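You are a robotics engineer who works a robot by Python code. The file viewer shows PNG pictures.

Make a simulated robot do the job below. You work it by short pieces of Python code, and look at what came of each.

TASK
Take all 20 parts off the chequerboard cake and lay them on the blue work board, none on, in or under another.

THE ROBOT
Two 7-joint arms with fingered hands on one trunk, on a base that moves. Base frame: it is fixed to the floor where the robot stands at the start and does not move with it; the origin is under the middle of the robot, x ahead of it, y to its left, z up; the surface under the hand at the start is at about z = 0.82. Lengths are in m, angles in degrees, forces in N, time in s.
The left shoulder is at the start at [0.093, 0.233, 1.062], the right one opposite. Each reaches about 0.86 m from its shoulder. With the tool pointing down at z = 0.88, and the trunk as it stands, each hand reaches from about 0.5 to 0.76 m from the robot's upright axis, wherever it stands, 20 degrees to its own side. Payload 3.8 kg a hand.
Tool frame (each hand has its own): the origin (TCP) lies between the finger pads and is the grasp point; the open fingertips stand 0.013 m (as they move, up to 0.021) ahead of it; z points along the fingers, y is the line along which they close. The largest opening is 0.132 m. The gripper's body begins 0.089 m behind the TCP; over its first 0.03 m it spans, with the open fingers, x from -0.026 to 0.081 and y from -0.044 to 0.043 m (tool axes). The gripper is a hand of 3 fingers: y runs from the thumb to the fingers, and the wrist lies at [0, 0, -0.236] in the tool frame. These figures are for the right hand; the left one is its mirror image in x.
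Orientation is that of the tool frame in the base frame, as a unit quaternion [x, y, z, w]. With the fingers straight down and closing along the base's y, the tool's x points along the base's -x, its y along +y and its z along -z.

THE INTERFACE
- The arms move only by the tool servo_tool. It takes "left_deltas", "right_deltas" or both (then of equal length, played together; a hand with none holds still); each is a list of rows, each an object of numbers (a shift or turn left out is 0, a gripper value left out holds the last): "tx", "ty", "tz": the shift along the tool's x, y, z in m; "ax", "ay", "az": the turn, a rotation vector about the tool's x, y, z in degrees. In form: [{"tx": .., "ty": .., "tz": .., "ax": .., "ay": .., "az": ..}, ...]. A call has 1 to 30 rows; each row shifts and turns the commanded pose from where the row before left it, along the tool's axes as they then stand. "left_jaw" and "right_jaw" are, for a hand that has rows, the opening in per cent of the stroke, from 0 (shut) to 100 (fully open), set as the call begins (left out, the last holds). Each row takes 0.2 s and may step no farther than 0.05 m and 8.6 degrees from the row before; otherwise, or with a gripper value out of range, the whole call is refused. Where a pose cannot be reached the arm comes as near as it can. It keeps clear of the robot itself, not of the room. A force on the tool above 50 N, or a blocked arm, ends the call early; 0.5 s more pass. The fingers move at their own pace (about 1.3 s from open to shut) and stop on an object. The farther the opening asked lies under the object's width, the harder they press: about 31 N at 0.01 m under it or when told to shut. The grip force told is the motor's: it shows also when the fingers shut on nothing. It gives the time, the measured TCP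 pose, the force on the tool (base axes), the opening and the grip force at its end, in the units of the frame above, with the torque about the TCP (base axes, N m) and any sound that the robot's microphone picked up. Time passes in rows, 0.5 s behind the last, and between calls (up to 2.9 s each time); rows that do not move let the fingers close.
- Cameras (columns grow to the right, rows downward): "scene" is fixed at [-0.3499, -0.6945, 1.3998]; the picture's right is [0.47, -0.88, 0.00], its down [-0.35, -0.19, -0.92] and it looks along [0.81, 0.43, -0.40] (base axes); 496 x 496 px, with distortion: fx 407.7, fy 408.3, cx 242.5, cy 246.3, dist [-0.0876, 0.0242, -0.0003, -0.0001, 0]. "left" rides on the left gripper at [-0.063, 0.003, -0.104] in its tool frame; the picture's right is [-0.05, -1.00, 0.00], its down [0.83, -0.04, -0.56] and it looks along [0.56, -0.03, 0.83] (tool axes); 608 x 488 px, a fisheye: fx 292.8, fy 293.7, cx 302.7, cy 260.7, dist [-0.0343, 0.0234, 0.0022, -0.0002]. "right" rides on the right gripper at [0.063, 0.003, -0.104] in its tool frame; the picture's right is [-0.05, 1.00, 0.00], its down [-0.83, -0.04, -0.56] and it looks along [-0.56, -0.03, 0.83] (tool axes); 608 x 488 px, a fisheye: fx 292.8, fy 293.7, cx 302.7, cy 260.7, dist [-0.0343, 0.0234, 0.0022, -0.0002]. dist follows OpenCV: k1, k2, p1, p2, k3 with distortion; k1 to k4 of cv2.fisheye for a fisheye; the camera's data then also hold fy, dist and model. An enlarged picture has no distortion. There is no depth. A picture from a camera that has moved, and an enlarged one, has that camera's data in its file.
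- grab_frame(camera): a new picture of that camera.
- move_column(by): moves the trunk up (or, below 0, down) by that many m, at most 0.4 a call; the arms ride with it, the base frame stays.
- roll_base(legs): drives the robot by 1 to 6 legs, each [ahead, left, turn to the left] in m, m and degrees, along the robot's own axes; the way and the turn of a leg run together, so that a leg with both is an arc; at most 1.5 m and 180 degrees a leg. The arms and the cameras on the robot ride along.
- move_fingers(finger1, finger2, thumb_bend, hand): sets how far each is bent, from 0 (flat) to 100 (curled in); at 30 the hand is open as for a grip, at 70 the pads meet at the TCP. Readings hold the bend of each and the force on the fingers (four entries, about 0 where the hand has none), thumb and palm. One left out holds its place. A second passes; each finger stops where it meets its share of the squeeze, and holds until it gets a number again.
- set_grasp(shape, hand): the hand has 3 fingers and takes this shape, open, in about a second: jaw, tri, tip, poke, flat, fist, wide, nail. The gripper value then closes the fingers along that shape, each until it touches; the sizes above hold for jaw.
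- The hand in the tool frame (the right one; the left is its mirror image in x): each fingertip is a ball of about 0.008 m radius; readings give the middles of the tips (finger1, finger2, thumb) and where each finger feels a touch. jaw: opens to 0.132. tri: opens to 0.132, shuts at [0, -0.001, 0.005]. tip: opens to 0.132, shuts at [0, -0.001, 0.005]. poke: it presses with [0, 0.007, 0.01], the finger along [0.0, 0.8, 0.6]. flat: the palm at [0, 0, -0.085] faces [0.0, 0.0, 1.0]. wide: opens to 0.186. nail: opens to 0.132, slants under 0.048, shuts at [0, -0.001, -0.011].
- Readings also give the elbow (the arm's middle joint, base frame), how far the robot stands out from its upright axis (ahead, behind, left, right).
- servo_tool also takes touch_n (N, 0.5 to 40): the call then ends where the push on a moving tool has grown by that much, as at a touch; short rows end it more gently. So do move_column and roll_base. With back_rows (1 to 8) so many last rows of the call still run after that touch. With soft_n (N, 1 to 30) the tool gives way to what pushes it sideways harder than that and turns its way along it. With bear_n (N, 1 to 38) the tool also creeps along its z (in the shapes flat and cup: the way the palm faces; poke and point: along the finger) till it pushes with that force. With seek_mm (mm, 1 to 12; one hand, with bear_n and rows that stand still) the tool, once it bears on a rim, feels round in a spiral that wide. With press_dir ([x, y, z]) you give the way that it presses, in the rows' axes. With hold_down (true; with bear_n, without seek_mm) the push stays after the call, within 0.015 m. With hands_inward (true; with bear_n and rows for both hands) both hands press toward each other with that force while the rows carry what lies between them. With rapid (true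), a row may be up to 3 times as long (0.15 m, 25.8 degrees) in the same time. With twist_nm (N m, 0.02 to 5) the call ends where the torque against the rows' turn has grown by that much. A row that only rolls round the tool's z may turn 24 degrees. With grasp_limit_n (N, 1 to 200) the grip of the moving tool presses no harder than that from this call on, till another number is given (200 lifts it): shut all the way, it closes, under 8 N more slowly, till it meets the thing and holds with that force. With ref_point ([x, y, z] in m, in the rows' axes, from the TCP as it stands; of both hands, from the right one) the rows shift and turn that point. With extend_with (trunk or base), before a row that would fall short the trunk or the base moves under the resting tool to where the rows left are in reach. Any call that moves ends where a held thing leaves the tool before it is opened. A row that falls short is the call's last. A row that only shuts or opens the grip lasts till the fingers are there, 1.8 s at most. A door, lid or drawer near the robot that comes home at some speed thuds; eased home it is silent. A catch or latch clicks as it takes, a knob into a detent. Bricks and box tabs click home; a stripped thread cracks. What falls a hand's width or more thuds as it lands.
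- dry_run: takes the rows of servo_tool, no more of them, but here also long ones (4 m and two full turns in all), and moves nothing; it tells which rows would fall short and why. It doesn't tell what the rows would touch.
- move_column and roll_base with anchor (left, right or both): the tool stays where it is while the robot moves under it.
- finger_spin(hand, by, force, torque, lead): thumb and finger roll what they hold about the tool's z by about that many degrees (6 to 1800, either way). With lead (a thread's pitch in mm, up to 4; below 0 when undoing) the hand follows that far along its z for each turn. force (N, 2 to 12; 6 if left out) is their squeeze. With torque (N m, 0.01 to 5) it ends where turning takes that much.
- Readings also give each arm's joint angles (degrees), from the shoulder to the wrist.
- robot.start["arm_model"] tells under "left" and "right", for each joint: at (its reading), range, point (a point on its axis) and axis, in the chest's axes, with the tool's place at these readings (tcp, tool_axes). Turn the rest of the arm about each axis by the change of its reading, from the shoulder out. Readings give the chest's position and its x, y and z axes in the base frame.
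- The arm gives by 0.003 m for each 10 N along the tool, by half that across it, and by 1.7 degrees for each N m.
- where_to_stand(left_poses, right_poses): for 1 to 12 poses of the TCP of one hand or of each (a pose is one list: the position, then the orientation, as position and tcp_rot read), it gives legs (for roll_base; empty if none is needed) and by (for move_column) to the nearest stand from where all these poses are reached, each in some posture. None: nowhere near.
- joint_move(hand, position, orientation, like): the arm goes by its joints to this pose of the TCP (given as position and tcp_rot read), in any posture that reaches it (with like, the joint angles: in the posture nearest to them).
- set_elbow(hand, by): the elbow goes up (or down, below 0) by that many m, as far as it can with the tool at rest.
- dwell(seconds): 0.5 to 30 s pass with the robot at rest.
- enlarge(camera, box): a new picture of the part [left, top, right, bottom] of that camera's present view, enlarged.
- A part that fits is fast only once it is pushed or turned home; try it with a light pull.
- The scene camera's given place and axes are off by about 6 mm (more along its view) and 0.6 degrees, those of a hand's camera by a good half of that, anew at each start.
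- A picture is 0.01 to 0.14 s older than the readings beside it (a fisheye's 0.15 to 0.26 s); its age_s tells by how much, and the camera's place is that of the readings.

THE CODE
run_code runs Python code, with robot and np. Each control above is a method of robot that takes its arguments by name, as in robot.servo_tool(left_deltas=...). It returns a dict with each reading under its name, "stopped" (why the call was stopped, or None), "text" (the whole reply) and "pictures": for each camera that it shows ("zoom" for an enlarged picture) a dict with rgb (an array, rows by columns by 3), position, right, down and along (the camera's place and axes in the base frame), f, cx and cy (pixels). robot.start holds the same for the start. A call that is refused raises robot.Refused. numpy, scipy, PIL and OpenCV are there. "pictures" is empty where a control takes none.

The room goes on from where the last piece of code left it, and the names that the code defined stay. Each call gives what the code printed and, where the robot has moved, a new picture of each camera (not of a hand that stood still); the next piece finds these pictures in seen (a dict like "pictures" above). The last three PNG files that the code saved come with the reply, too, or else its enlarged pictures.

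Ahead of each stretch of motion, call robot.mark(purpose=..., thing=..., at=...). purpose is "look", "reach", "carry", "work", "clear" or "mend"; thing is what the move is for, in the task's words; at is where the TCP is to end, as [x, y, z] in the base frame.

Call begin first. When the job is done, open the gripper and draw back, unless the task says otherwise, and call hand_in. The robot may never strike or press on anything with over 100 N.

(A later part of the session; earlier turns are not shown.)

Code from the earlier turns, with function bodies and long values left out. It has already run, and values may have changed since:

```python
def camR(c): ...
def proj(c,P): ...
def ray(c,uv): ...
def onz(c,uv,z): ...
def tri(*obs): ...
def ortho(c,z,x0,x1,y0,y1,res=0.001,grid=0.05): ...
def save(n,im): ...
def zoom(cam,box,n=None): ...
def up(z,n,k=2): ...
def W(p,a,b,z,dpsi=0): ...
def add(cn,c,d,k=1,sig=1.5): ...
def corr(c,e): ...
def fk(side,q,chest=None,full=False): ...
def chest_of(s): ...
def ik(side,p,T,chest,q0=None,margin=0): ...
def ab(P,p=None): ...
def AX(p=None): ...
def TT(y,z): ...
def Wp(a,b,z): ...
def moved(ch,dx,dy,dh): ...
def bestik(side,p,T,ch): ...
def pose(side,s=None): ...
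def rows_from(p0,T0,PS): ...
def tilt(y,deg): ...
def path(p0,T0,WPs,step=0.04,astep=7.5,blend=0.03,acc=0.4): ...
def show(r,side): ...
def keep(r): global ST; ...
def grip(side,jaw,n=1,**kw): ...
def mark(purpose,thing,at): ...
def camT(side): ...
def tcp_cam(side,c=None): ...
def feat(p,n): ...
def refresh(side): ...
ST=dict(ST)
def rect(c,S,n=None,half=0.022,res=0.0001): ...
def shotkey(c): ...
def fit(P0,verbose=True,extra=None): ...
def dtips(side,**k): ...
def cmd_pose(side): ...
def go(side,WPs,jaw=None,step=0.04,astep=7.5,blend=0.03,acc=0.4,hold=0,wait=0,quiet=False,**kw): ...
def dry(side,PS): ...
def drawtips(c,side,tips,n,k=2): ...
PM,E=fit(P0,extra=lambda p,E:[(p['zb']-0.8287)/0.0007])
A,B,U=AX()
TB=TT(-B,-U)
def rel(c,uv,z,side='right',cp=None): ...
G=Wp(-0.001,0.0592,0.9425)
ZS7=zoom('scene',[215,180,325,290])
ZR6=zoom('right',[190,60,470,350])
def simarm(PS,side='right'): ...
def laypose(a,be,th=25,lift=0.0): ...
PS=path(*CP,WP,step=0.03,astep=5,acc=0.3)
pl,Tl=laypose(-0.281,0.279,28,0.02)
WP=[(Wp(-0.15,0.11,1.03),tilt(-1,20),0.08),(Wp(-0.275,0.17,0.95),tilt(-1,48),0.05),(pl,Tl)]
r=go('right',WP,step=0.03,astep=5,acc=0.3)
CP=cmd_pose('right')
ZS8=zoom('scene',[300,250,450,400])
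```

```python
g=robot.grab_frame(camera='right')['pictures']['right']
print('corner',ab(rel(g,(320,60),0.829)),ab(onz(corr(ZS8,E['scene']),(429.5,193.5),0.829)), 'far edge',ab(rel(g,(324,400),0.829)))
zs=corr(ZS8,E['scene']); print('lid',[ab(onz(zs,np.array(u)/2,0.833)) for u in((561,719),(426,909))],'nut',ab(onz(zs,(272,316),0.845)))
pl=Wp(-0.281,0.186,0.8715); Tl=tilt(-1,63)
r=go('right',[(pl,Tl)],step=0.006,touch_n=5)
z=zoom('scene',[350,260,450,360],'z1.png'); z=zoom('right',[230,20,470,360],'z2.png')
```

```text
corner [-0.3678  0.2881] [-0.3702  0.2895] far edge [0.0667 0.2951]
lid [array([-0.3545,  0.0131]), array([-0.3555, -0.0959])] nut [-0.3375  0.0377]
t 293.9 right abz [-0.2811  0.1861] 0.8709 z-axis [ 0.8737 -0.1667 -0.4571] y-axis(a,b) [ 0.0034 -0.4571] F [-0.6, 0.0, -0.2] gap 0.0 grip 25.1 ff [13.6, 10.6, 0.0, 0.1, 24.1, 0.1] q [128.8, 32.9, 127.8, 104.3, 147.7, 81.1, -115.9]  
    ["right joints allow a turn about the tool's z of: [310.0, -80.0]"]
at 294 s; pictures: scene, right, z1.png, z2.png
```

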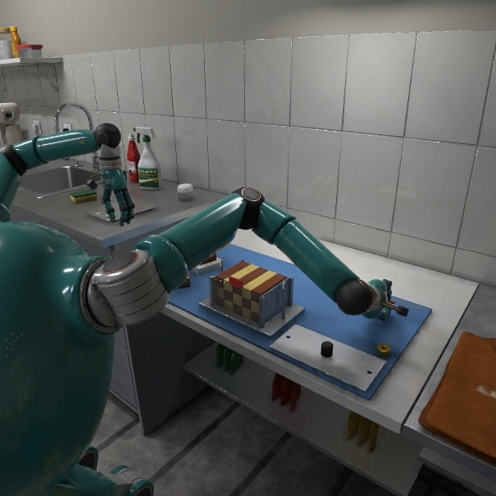

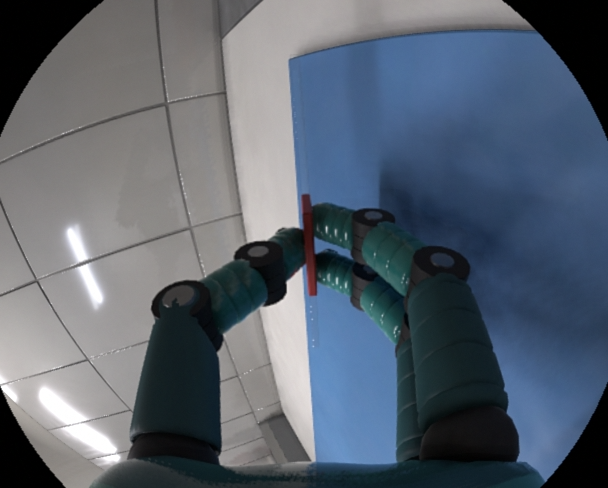

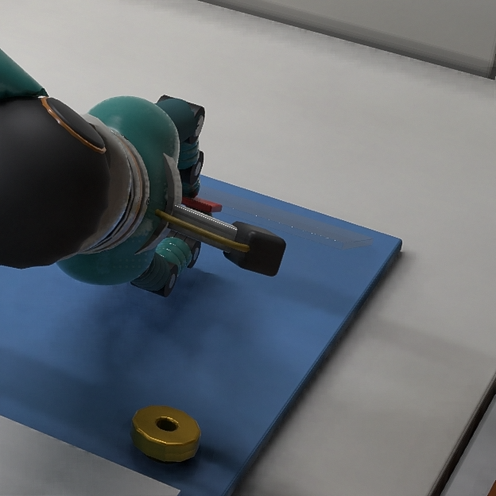

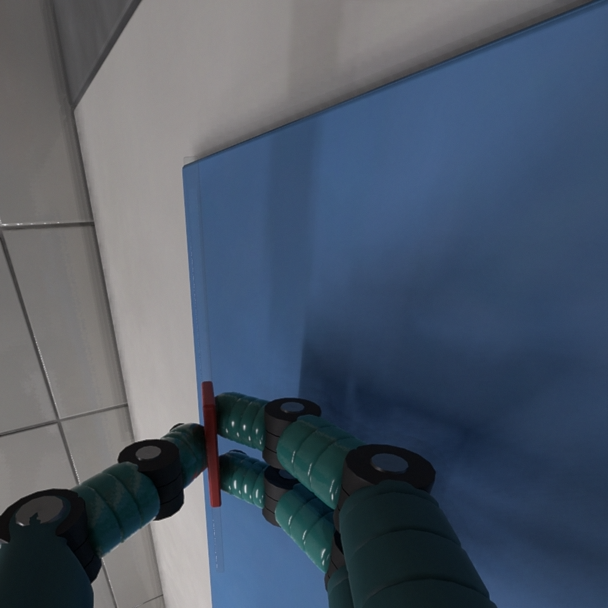

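```python
p0,T0=cmd_pose('right')
mark('clear','far slide of the chequerboard cake',Wp(-0.27,0.10,0.92))
r=grip('right',15,n=1)
PS=[(p0-0.042*B+[0,0,0.001],tilt(-1,60)),(p0-0.068*B+[0,0,0.02]+0.003*A,tilt(-1,55)),(p0-0.082*B+[0,0,0.04]+0.008*A,tilt(-1,51)),(p0-0.086*B+[0,0,0.05]+0.011*A,tilt(-1,49))]
r=keep(robot.servo_tool(right_deltas=rows_from(p0,T0,PS))); show(r,'right')
CP=cmd_pose('right')
z=zoom('scene',[350,260,450,360],'z1.png'); ZR7=zoom('right',[230,20,470,360],'z2.png')
```

```text
t 295.4 right abz [-0.2809  0.1863] 0.8709 z-axis [ 0.8737 -0.1667 -0.4571] y-axis(a,b) [ 0.0034 -0.4571] F [-0.1, -0.2, -0.1] gap 0.0201 grip 0.0 ff [0.3, 0.0, 0.0, 0.1, 0.0, 0.0] q [128.8, 32.8, 127.8, 104.3, 147.7, 81.1, -115.9]  
    ["right joints allow a turn about the tool's z of: [310.0, -80.0]"]
t 296.7 right abz [-0.2706  0.1022] 0.9181 z-axis [ 0.7416 -0.1431 -0.6554] y-axis(a,b) [ 0.0002 -0.6554] F [0.1, 0.4, 0.2] gap 0.0194 grip 0.1 ff [0.0, 0.1, 0.0, 0.0, 0.0, 0.1] q [137.0, 28.9, 112.8, 117.0, 125.4, 86.6, -110.6]  
    ["right joints allow a turn about the tool's z of: [300.0, -90.0]"]
at 297 s; pictures: scene, right, z1.png, z2.png
```

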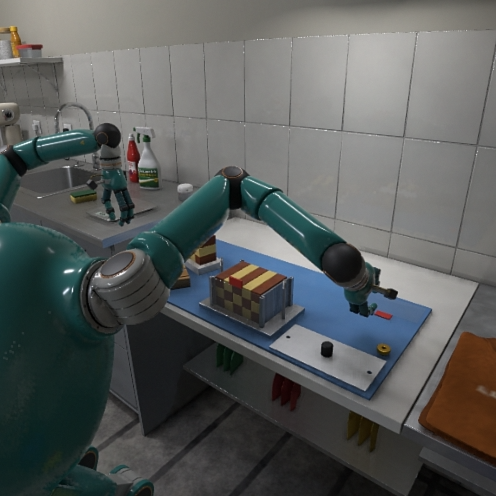

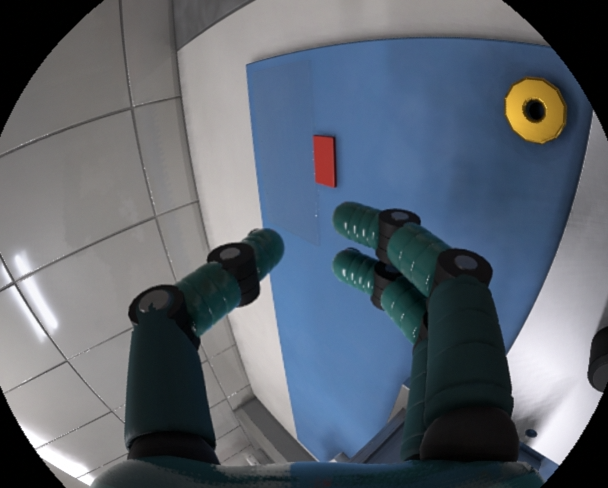

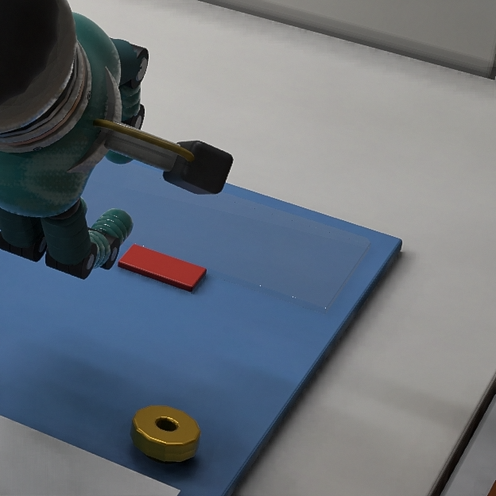

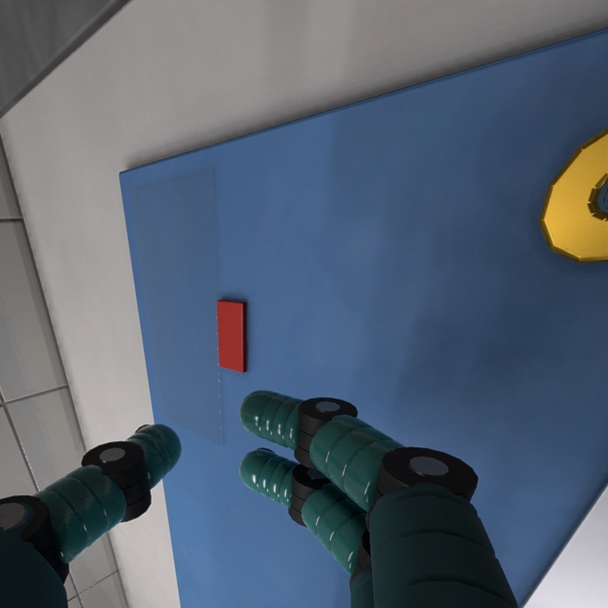

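```python
print('slide1',[ab(rel(ZR7,u,0.832)) for u in((134,186),(212,169),(223,444),(244,302),(245,372))])
G=Wp(-0.001,-0.0583,0.9425)
WP=[(Wp(-0.19,0.04,0.99),tilt(-1,22),0.06),(Wp(-0.03,-0.055,0.995),TB,0.03),(G+[0,0,0.028],TB)]
PS=path(*CP,WP,acc=0.4); print(len(PS),dry('right',PS))
mark('reach','near slide of the chequerboard cake',G)
r=go('right',WP,jaw=27)
CP=cmd_pose('right')
ZR8=zoom('right',[150,60,430,350]); up(ZR8,'z1.png')
```

```text
slide1 [array([-0.3584,  0.2702]), array([-0.3581,  0.1945]), array([-0.1976,  0.1919]), array([-0.2978,  0.1713]), array([-0.258,  0.17 ])]
11 every row is in reach
t 299.3 right abz [ 0.0026 -0.0575] 0.9709 z-axis [ 0.0028 -0.0003 -1.    ] y-axis(a,b) [ 0.0003 -1.    ] F [-0.2, 1.2, -0.2] gap 0.035 grip 0.1 ff [0.1, 0.0, 0.0, 0.0, 0.0, 0.1] q [145.4, -22.4, 93.8, 126.8, 68.1, 103.4, -66.7]  
    ["right joints allow a turn about the tool's z of: [240.0, -110.0]"]
at 299 s; pictures: scene, right, z1.png
```

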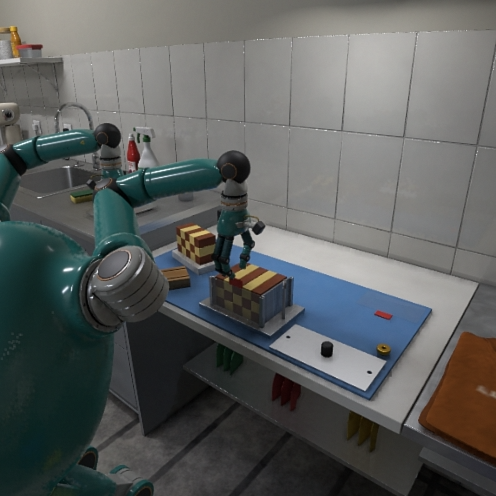

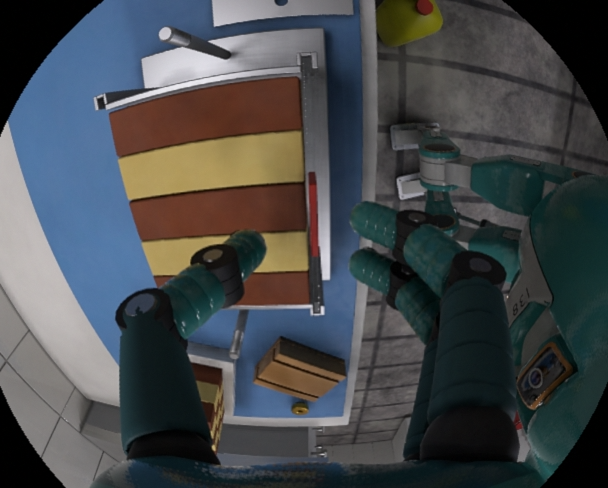

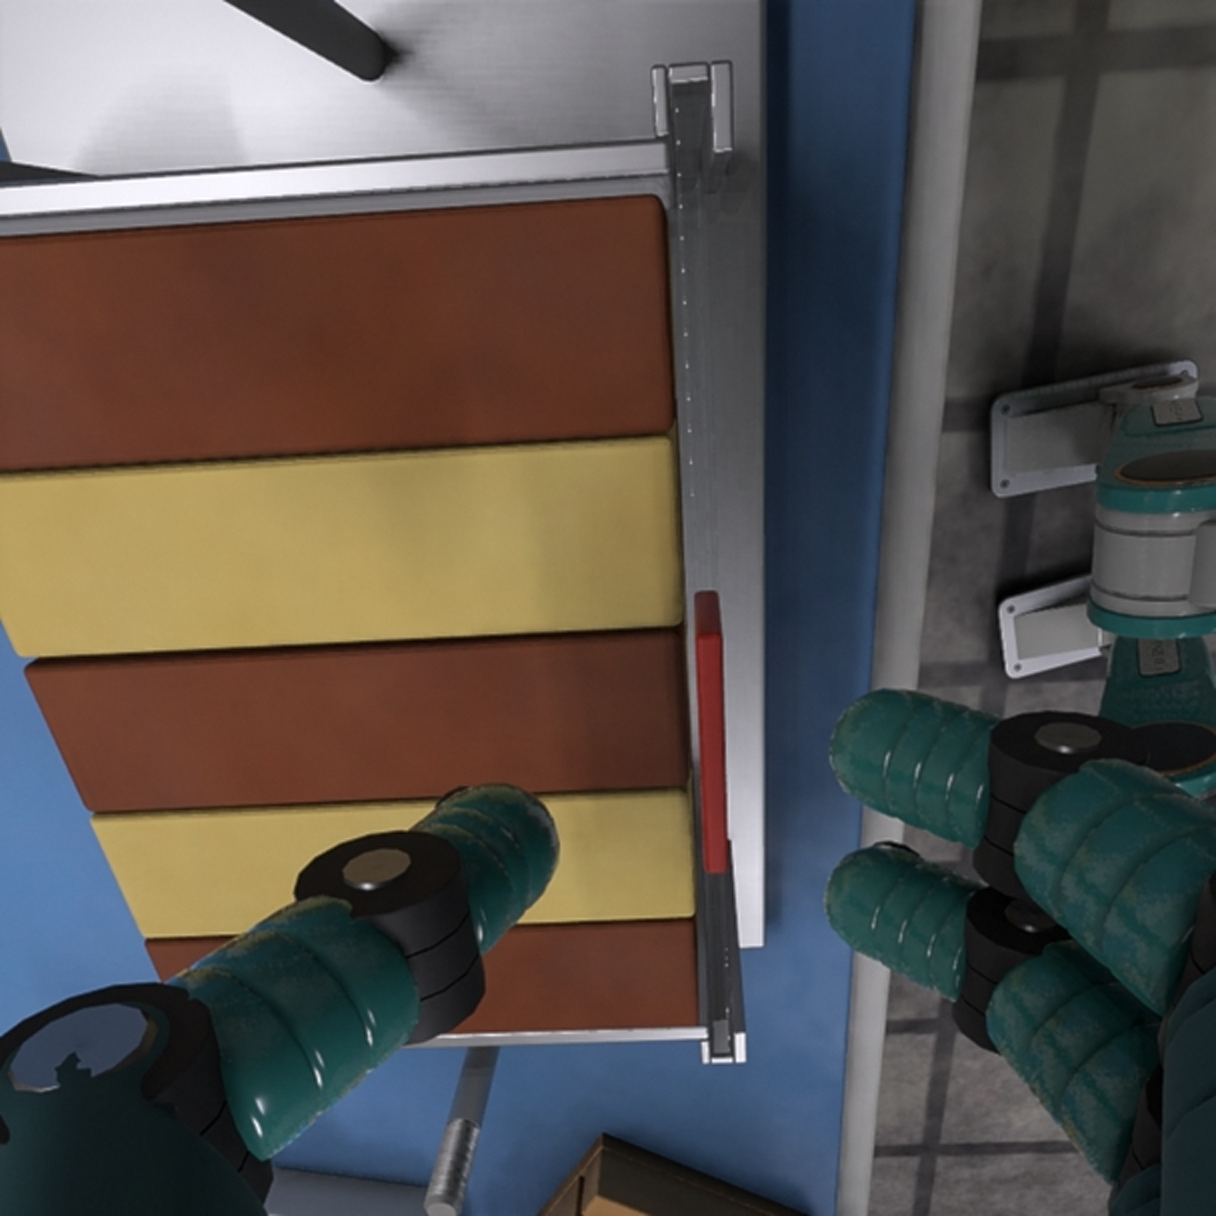

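```python
tb=[ab(rel(ZR8,np.array(u)/2,PM['zT'])) for u in((709,636),(716,871))]; print('tab',tb)
G=Wp(np.mean(tb,0)[0],np.mean(tb,0)[1]-0.0003,0.9425)
pl=Wp(-0.283,0.067,0.895); Tl=tilt(-1,62)
WP2=[(Wp(-0.19,-0.045,1.045),tilt(-1,12),0.06),(Wp(-0.283,0.03,0.975),tilt(-1,44),0.05),(pl,Tl)]
PS=[(G,TB),(G+[0,0,0.105],TB)]+path(G+[0,0,0.105],TB,WP2,step=0.03,astep=5,acc=0.3)+[(Wp(-0.283,0.067,0.872),tilt(-1,63)),(Wp(-0.283,0.03,0.88),tilt(-1,60))]; print(len(PS),dry('right',PS))
for (p,T),(q,e,J) in zip(PS,simarm(PS)):
    edge=p+0.1008*T[:,2]
    print(ab(p),'%.3f'%p[2],'edge',ab(edge),'%.3f'%edge[2],'elbow',ab(J[3]),'%.3f'%J[3][2],'wrist %.3f'%J[5][2],np.round(q),'%.1f'%e)
r=go('right',[(G,TB)],step=0.014)
r=grip('right',0,grasp_limit_n=25)
print(r['right_fingertips'])
mark('work','near slide of the chequerboard cake',G+[0,0,0.105])
r=go('right',[(G+[0,0,0.105],TB)],step=0.018,acc=0.3)
z=zoom('scene',[185,180,315,310],'z1.png')
```

```text
tab [array([-0.0213, -0.0613]), array([ 0.0175, -0.0611])]
23 every row is in reach
[-0.0019 -0.0615] 0.943 edge [-0.0019 -0.0615] 0.842 elbow [ 0.2567 -0.2054] 1.136 wrist 1.179 [149. -23. 103. 130.  70.  96. -66.] 0.0
[-0.0019 -0.0615] 1.048 edge [-0.0019 -0.0615] 0.947 elbow [ 0.24   -0.2124] 1.194 wrist 1.284 [158. -17.  95. 119.  57. 105. -63.] 0.0
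[-0.0107 -0.0607] 1.047 edge [-0.0107 -0.0597] 0.947 elbow [ 0.2359 -0.2083] 1.197 wrist 1.284 [158. -16.  95. 119.  57. 104. -64.] 0.0
[-0.0282 -0.0592] 1.047 edge [-0.0282 -0.0562] 0.946 elbow [ 0.2272 -0.2   ] 1.204 wrist 1.283 [158. -14.  95. 120.  57. 102. -67.] 0.0
[-0.0544 -0.0569] 1.047 edge [-0.0544 -0.051 ] 0.946 elbow [ 0.2123 -0.1876] 1.215 wrist 1.283 [158. -10.  94. 120.  57.  99. -71.] 0.0
[-0.0836 -0.0543] 1.046 edge [-0.0836 -0.0452] 0.946 elbow [ 0.1934 -0.1741] 1.227 wrist 1.282 [158.  -5.  94. 120.  58.  96. -75.] 0.0
[-0.1127 -0.0518] 1.046 edge [-0.1127 -0.0394] 0.946 elbow [ 0.1721 -0.1614] 1.239 wrist 1.281 [158.  -0.  94. 120.  59.  93. -78.] 0.0
[-0.1419 -0.0489] 1.045 edge [-0.1419 -0.0333] 0.946 elbow [ 0.1487 -0.15  ] 1.250 wrist 1.279 [158.   5.  93. 119.  60.  91. -82.] 0.0
[-0.1702 -0.0431] 1.042 edge [-0.1702 -0.024 ] 0.943 elbow [ 0.124  -0.1387] 1.257 wrist 1.274 [158.  10.  94. 118.  62.  89. -85.] 0.0
[-0.1929 -0.035 ] 1.035 edge [-0.1929 -0.0103] 0.937 elbow [ 0.1036 -0.1313] 1.263 wrist 1.264 [158.  14.  94. 118.  66.  86. -88.] 0.0
[-0.2094 -0.0268] 1.028 edge [-0.2094  0.0061] 0.932 elbow [ 0.0881 -0.1284] 1.269 wrist 1.251 [159.  17.  95. 119.  71.  83. -92.] 0.0
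[-0.2246 -0.0169] 1.019 edge [-0.2246  0.024 ] 0.927 elbow [ 0.0717 -0.1248] 1.273 wrist 1.235 [159.  20.  97. 120.  76.  81. -96.] 0.0
[-0.2389 -0.0056] 1.008 edge [-0.2389  0.043 ] 0.920 elbow [ 0.054  -0.1205] 1.275 wrist 1.215 [ 159.   23.   99.  121.   82.   79. -101.] 0.0
[-0.253   0.0058] 0.997 edge [-0.253   0.0618] 0.914 elbow [ 0.0345 -0.1158] 1.276 wrist 1.194 [ 159.   27.  101.  122.   89.   78. -106.] 0.0
[-0.2649  0.0167] 0.986 edge [-0.2649  0.0796] 0.907 elbow [ 0.0147 -0.1111] 1.275 wrist 1.171 [ 158.   30.  103.  123.   96.   77. -112.] 0.0
[-0.2738  0.0268] 0.973 edge [-0.2738  0.0961] 0.900 elbow [-0.0045 -0.1062] 1.271 wrist 1.144 [ 158.   34.  107.  124.  103.   77. -118.] 0.0
[-0.2807  0.0383] 0.955 edge [-0.2807  0.1136] 0.888 elbow [-0.0254 -0.0991] 1.262 wrist 1.112 [ 156.   37.  111.  124.  110.   78. -124.] 0.0
[-0.283   0.0489] 0.934 edge [-0.283   0.1297] 0.874 elbow [-0.0452 -0.0914] 1.250 wrist 1.076 [ 154.   41.  116.  125.  118.   80. -131.] 0.0
[-0.283  0.058] 0.915 edge [-0.283   0.1431] 0.861 elbow [-0.0637 -0.0847] 1.236 wrist 1.041 [ 151.   45.  122.  125.  125.   82. -136.] 0.0
[-0.283  0.064] 0.902 edge [-0.283   0.1518] 0.852 elbow [-0.0768 -0.0807] 1.225 wrist 1.018 [ 149.   47.  126.  124.  129.   84. -140.] 0.0
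[-0.283  0.067] 0.895 edge [-0.283  0.156] 0.848 elbow [-0.0836 -0.0788] 1.220 wrist 1.006 [ 148.   48.  128.  124.  131.   85. -142.] 0.0
[-0.283  0.067] 0.872 edge [-0.283   0.1568] 0.826 elbow [-0.0972 -0.0734] 1.203 wrist 0.979 [ 145.   51.  132.  123.  134.   86. -145.] 0.0
[-0.283  0.03 ] 0.880 edge [-0.283   0.1173] 0.830 elbow [-0.0966 -0.0771] 1.211 wrist 0.998 [ 146.   50.  126.  128.  129.   89. -146.] 0.0
t 300.4 right abz [-0.0028 -0.062 ] 0.9412 z-axis [ 0.0015  0.0013 -1.    ] y-axis(a,b) [-0.0025 -1.    ] F [0.1, 0.0, 0.2] gap 0.035 grip 0.1 ff [0.0, 0.1, 0.0, 0.0, 0.1, 0.0] q [146.2, -23.5, 99.5, 130.1, 71.0, 98.6, -67.2]  
    ["right joints allow a turn about the tool's z of: [240.0, -110.0]"]
t 302.1 right abz [-0.0028 -0.062 ] 0.9411 z-axis [ 0.0015  0.0013 -1.    ] y-axis(a,b) [-0.0025 -1.    ] F [0.5, 0.5, -0.6] gap 0.0005 grip 25.3 ff [8.8, 8.2, 0.0, 0.0, 17.5, 0.0] q [146.2, -23.5, 99.5, 130.1, 70.9, 98.7, -67.2]  
    ["right joints allow a turn about the tool's z of: [240.0, -110.0]"]
[[0.0117, 0.0066, 0.0046], [-0.0121, 0.0076, 0.005], [-0.0006, -0.0091, 0.0037]]
t 304.3 right abz [-0.0029 -0.0616] 1.0462 z-axis [ 0.0015  0.0013 -1.    ] y-axis(a,b) [-0.0025 -1.    ] F [0.6, 0.1, -1.6] gap 0.0001 grip 25.2 ff [11.5, 11.3, 0.0, 0.0, 22.7, 0.0] q [156.5, -17.3, 93.4, 118.8, 57.4, 105.8, -64.1]  
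    ["right joints allow a turn about the tool's z of: [240.0, -110.0]"]
at 304 s; pictures: scene, right, z1.png
```

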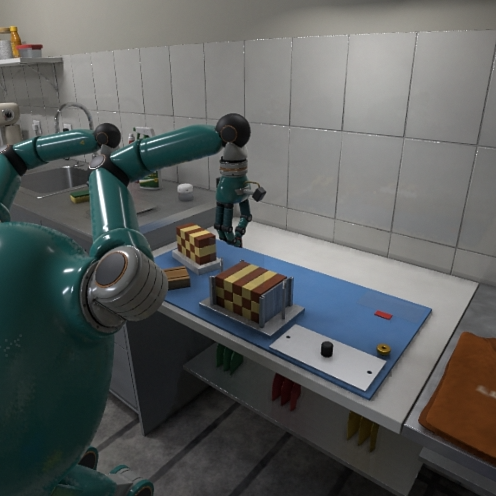

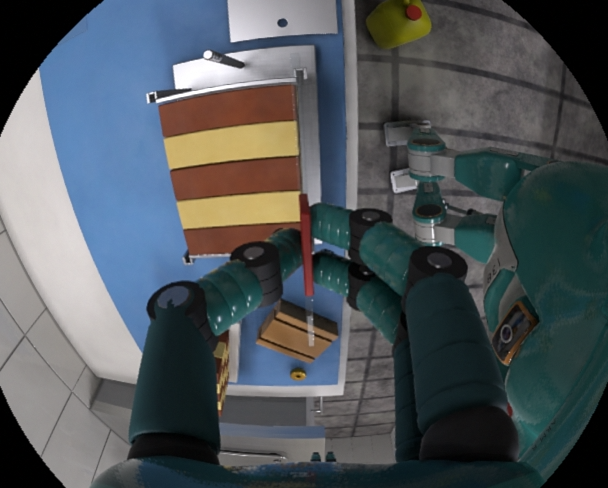

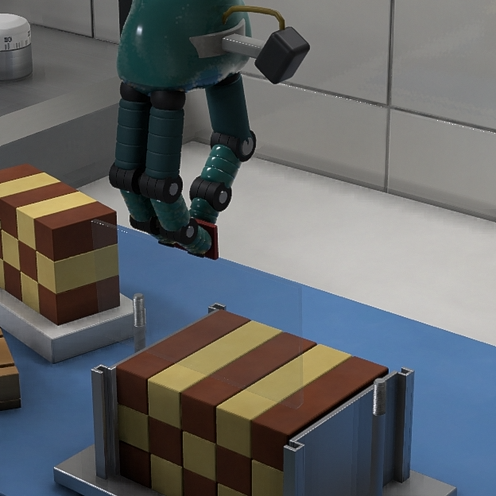

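```python
pl=Wp(-0.283,0.067,0.886); Tl=tilt(-1,62.5)
WP2=[(Wp(-0.20,-0.058,1.047),tilt(-1,10),0.05),(Wp(-0.283,0.03,0.975),tilt(-1,44),0.05),(pl,Tl)]
PS=path(*cmd_pose('right'),WP2,step=0.03,astep=5,acc=0.3); print(dry('right',PS))
mark('carry','near slide of the chequerboard cake',Wp(-0.283,0.067,0.872))
r=go('right',WP2,step=0.03,astep=5,acc=0.3); print(ab(r['right_elbow']),r['right_elbow'])
r=go('right',[(Wp(-0.283,0.067,0.872),tilt(-1,63))],step=0.006,touch_n=5)
z=zoom('scene',[300,280,430,410],'z1.png'); z=zoom('right',[230,20,470,360],'z2.png')
```

```text
every row is in reach
t 308.7 right abz [-0.2836  0.0655] 0.8869 z-axis [ 0.8702 -0.1645 -0.4644] y-axis(a,b) [ 0.0023 -0.4644] F [-0.4, 0.2, 0.1] gap 0.0002 grip 25.1 ff [11.9, 11.2, 0.0, 0.0, 22.6, 0.0] q [142.4, 45.4, 127.3, 123.9, 134.4, 90.8, -138.5]  
    ["right joints allow a turn about the tool's z of: [330.0, -70.0]"]
[-0.0761 -0.0611] [0.3715, -0.3419, 1.1907]
t 309.8 right abz [-0.2833  0.0668] 0.8727 z-axis [ 0.8757 -0.1629 -0.4545] y-axis(a,b) [-0.0003 -0.4545] F [-0.7, 1.3, -0.6] gap 0.0002 grip 24.9 ff [11.9, 11.3, 0.1, 0.0, 22.5, 0.1] q [140.3, 46.3, 130.0, 123.2, 136.4, 91.2, -140.0]  
    ["right joints allow a turn about the tool's z of: [330.0, -70.0]"]
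at 310 s; pictures: scene, right, z1.png, z2.png
```

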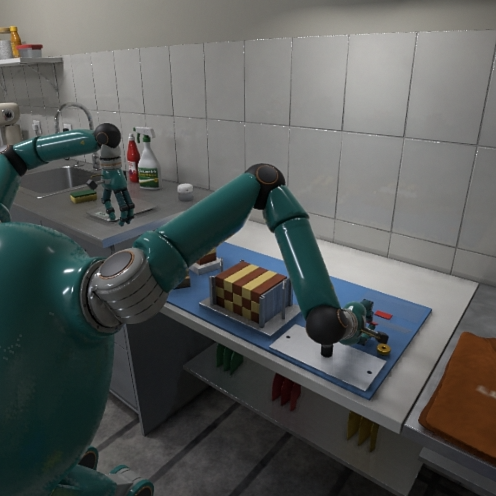

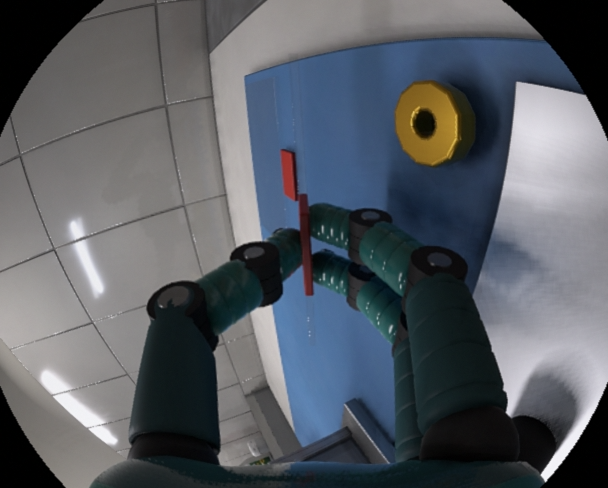

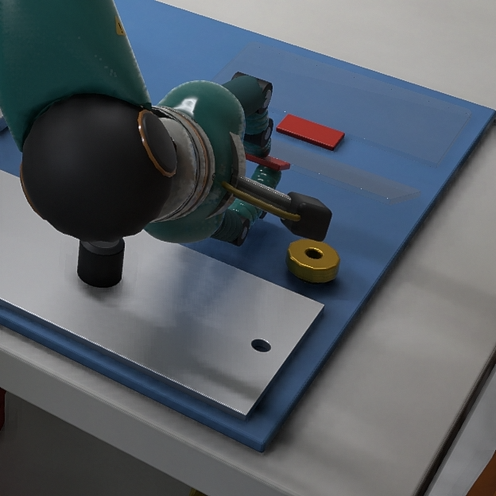

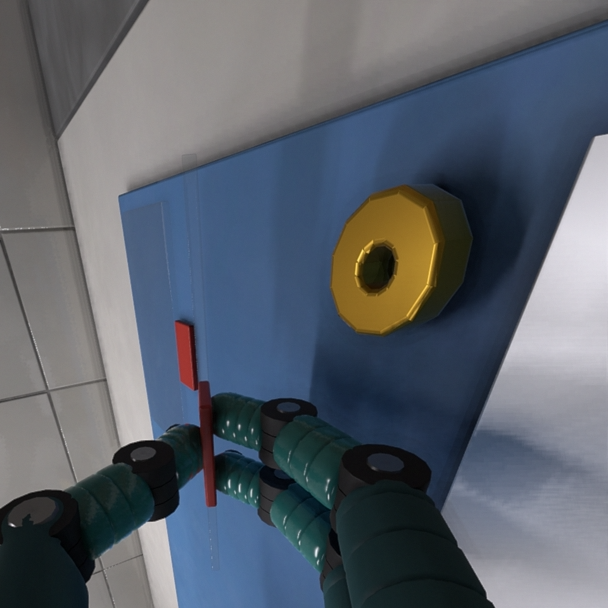

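```python
p0,T0=cmd_pose('right')
mark('clear','near slide of the chequerboard cake',p0-0.05*B+[0,0,0.075])
r=grip('right',15,n=1)
PS=[(p0-0.038*B+[0,0,0.007],tilt(-1,60)),(p0-0.052*B+[0,0,0.035],tilt(-1,54)),(p0-0.055*B+[0,0,0.062]+0.005*A,tilt(-1,48)),(p0-0.055*B+[0,0,0.075]+0.011*A,tilt(-1,45))]
r=keep(robot.servo_tool(right_deltas=rows_from(p0,T0,PS))); show(r,'right')
CP=cmd_pose('right')
z=zoom('scene',[300,280,430,410],'z1.png'); ZR9=zoom('right',[230,20,470,360],'z2.png')
```

```text
t 311.0 right abz [-0.283   0.0667] 0.873 z-axis [ 0.8757 -0.1629 -0.4545] y-axis(a,b) [-0.0003 -0.4545] F [0.0, 0.7, -0.6] gap 0.0197 grip 0.1 ff [0.2, 0.1, 0.0, 0.0, 0.1, 0.0] q [140.3, 46.3, 130.0, 123.3, 136.4, 91.3, -140.1]  
    ["right joints allow a turn about the tool's z of: [330.0, -70.0]"]
t 312.3 right abz [-0.2723  0.0121] 0.9473 z-axis [ 0.6957 -0.1346 -0.7056] y-axis(a,b) [ 0.0002 -0.7056] F [-0.1, 0.2, 0.1] gap 0.0195 grip 0.0 ff [0.1, 0.0, 0.0, 0.0, 0.0, 0.1] q [147.8, 33.5, 106.0, 127.9, 110.3, 87.8, -122.1]  
    ["right joints allow a turn about the tool's z of: [300.0, -60.0]"]
at 312 s; pictures: scene, right, z1.png, z2.png
```

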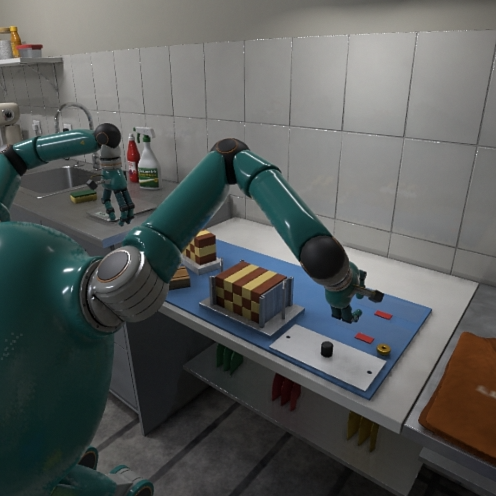

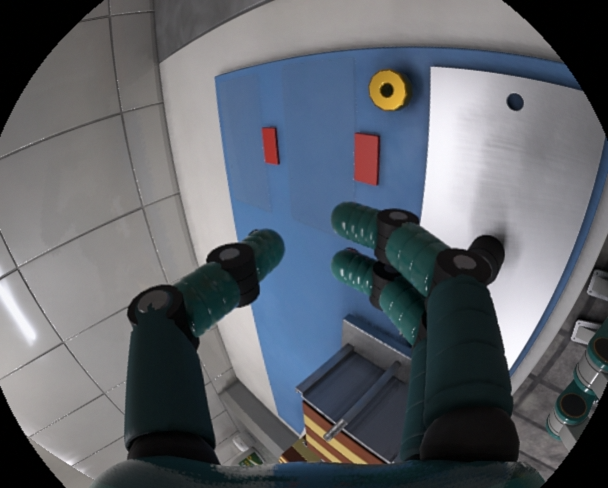

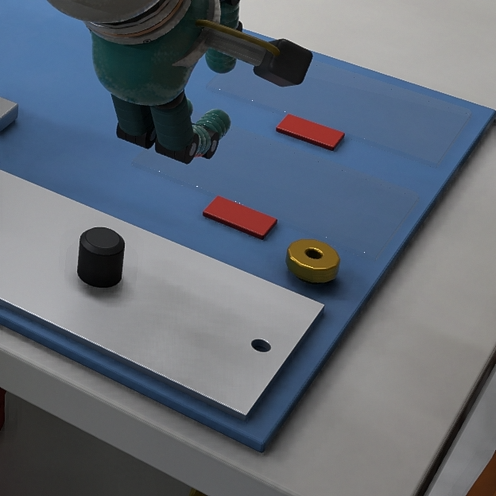

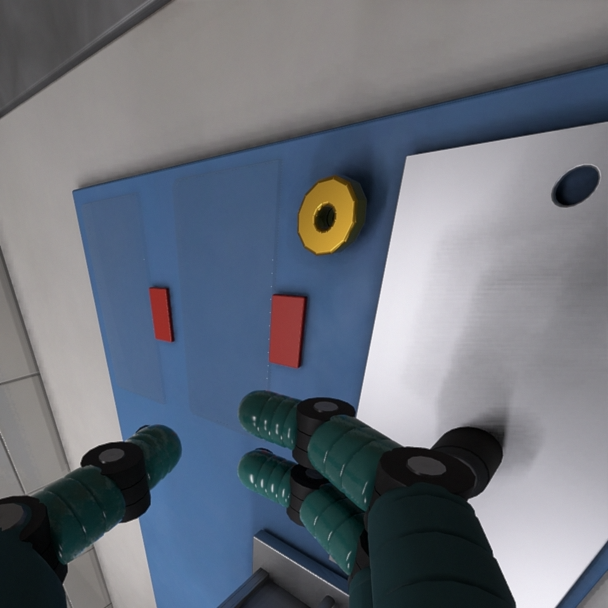

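```python
print('slide2',[ab(rel(ZR9,u,0.832)) for u in((174,181),(280,158),(190,420),(305,296),(300,368))])
ZB=0.8415; WB=0.0282; A0=-0.001; GH=0.024
G=Wp(A0,0.0004,ZB+2*WB+GH)
WP=[(Wp(-0.18,0.005,0.995),tilt(-1,18),0.05),(Wp(-0.02,0,0.995),TB,0.035),(G+[0,0,0.028],TB)]
PS=path(*CP,WP,acc=0.3); print(len(PS),dry('right',PS))
mark('reach','top middle bar of the chequerboard cake',G)
r=go('right',WP,jaw=92,acc=0.3)
CP=cmd_pose('right'); print(r['right_fingertips'])
ZR10=zoom('right',[90,40,520,400]); up(ZR10,'z1.png')
ZS9=zoom('scene',[205,215,305,315]); up(ZS9,'z2.png')
```

```text
slide2 [array([-0.3606,  0.1513]), array([-0.3615,  0.0718]), array([-0.1934,  0.155 ]), array([-0.3014,  0.0508]), array([-0.2618,  0.0496])]
12 every row is in reach
t 315.1 right abz [ 0.0009 -0.0007] 0.9503 z-axis [ 0.  0. -1.] y-axis(a,b) [ 0.0047 -1.    ] F [0.3, 0.4, -0.5] gap 0.1213 grip 0.0 ff [0.0, 0.1, 0.0, 0.1, 0.1, 0.0] q [144.1, -17.6, 100.7, 116.7, 73.7, 99.0, -59.4]  
    ["right joints allow a turn about the tool's z of: [230.0, -120.0]"]
[[0.0118, 0.0677, 0.0051], [-0.0122, 0.0683, 0.0046], [-0.0004, -0.0702, 0.0039]]
at 315 s; pictures: scene, right, z1.png, z2.png
```

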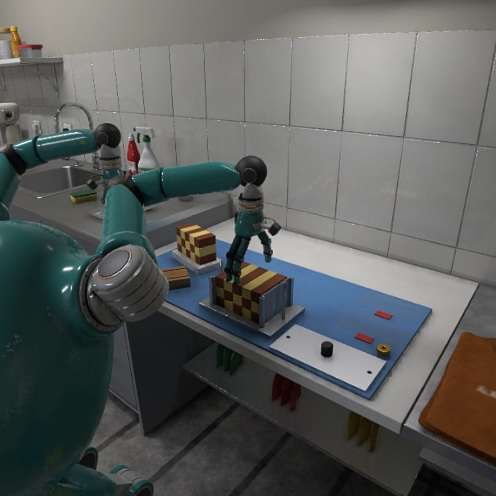

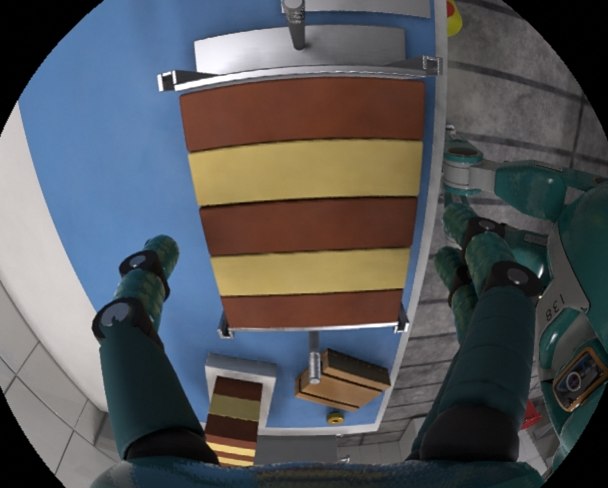

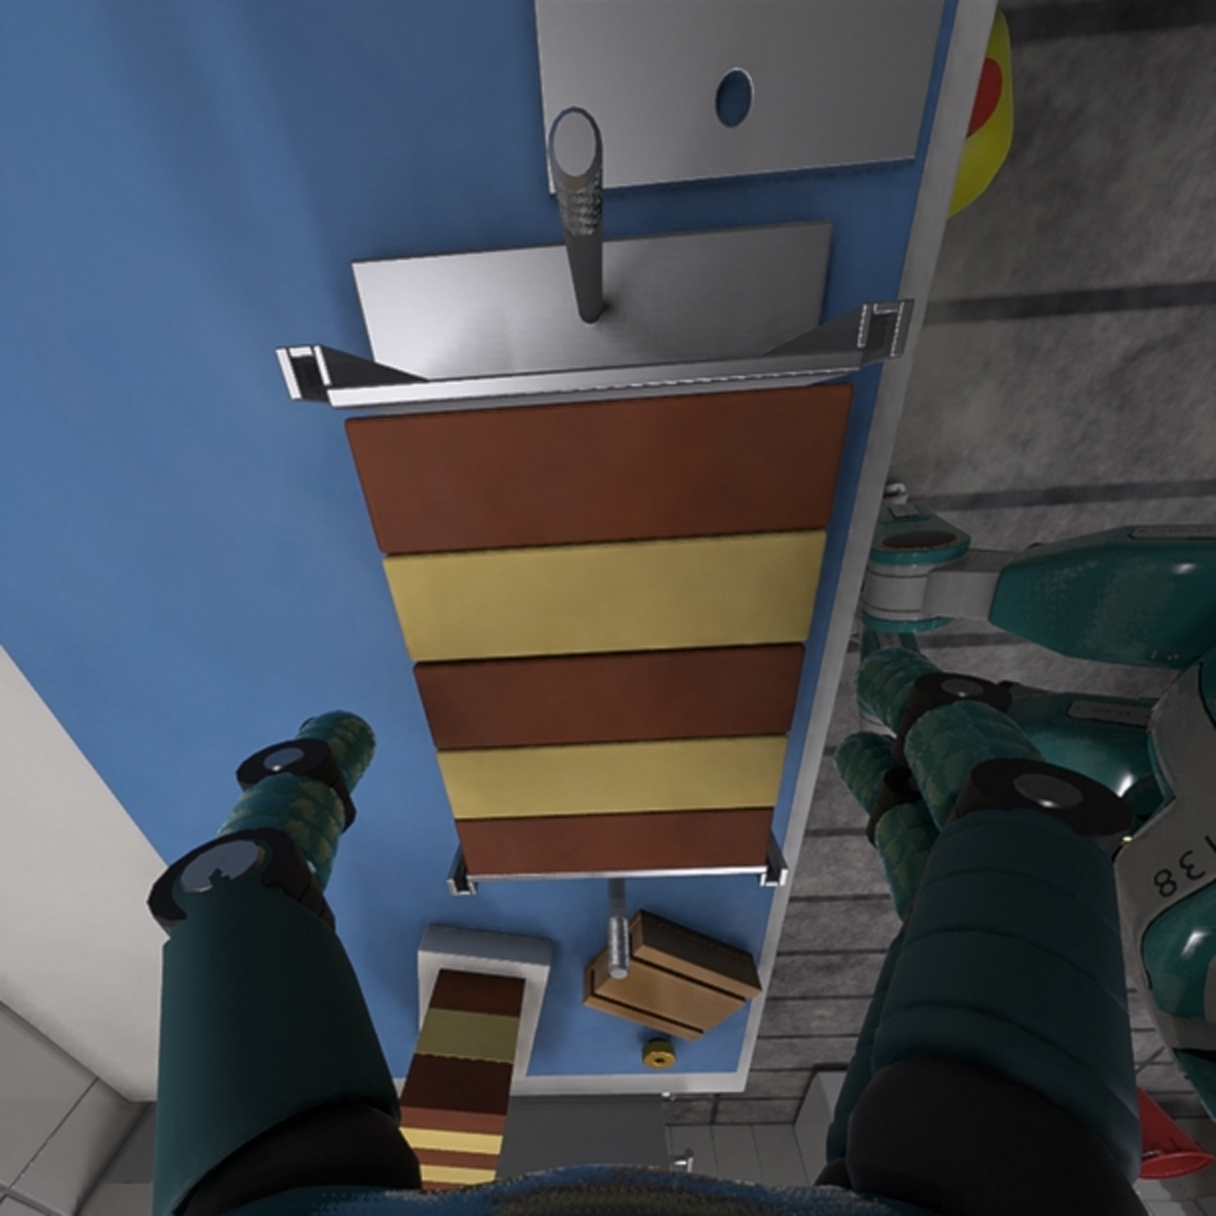

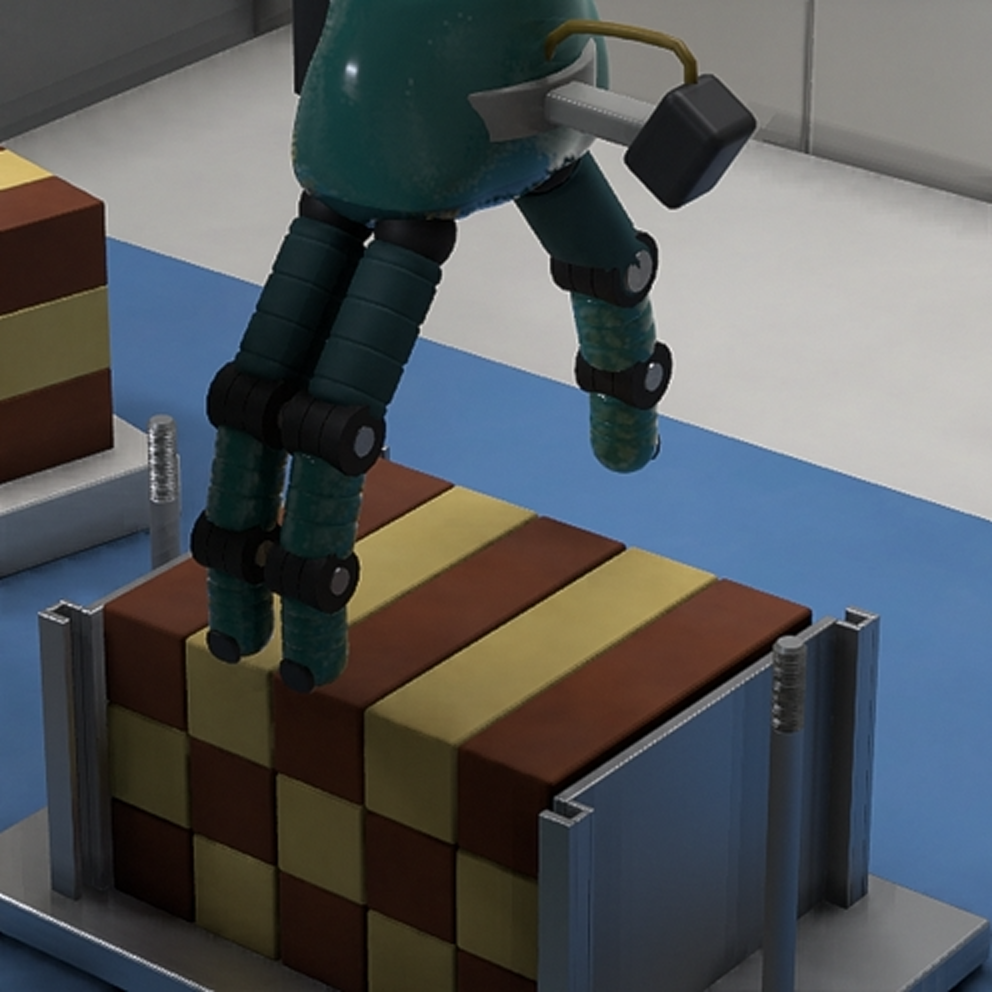

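```python
zt=ZB+3*WB
print('mid bar',[ab(rel(ZR10,np.array(u)/2,zt)) for u in((414,662),(806,643),(437,750),(789,733))])
print('edges',[ab(rel(ZR10,np.array(u)/2,zt)) for u in((345,421),(853,384),(384,556),(827,530),(455,820),(775,807),(469,874),(765,867))])
print('posts',[ab(rel(ZR10,np.array(u)/2,PM['zP'])) for u in((291,400),(329,406),(864,366),(902,356),(448,880),(788,868))], 'cmd',ab(CP[0]))
zs=corr(ZS9,E['scene']); zr=corr(ZR10,E['right']); zr['position']=zr['position']+CP[0]-tcp_cam('right',ZR10)[0]
for n,u1,u2 in (('DIP',(341,579),(963,688)),('PIP',(365,441),(1049,790)),('thDIP',(654,376),(284,757)),('thPIP',(639,268),(220,866))):
    P,e=tri((zs,np.array(u1)/2),(zr,np.array(u2)/2)); print(n,CP[1].T@(P-CP[0]),e)
# camera housing corners, on the plane y=+-0.012
for u in((674,209),(625,152),(757,122)):
    d=ray(zs,np.array(u)/2); o=CP[1].T@(zs['position']-CP[0]); dd=CP[1].T@d; print('cam',o+dd*(0.012-o[1])/dd[1])
```

```text
mid bar [array([-0.0147,  0.053 ]), array([-0.0142, -0.0539]), array([0.0142, 0.0535]), array([ 0.0139, -0.0538])]
edges [array([-0.0698,  0.0533]), array([-0.0698, -0.0538]), array([-0.0424,  0.0531]), array([-0.0421, -0.054 ]), array([0.0426, 0.0541]), array([ 0.0424, -0.0536]), array([0.0687, 0.0546]), array([ 0.0705, -0.054 ])]
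posts [array([-0.0742,  0.0648]), array([-0.0727,  0.057 ]), array([-0.0728, -0.0564]), array([-0.074 , -0.0638]), array([0.0743, 0.0644]), array([ 0.0742, -0.0636])] cmd [-0.0009  0.0005]
DIP [ 0.0188  0.069  -0.0177] [0.0001 0.0001]
PIP [ 0.0195  0.0607 -0.0502] [0. 0.]
thDIP [ 0.0097 -0.0682 -0.0173] [0.0004 0.0004]
thPIP [ 0.0105 -0.0598 -0.0503] [0.0006 0.0006]
cam [ 0.0703  0.012  -0.1049]
cam [ 0.0565  0.012  -0.1153]
cam [ 0.0919  0.012  -0.1309]
at 315 s; pictures: none, as the robot has not moved
```

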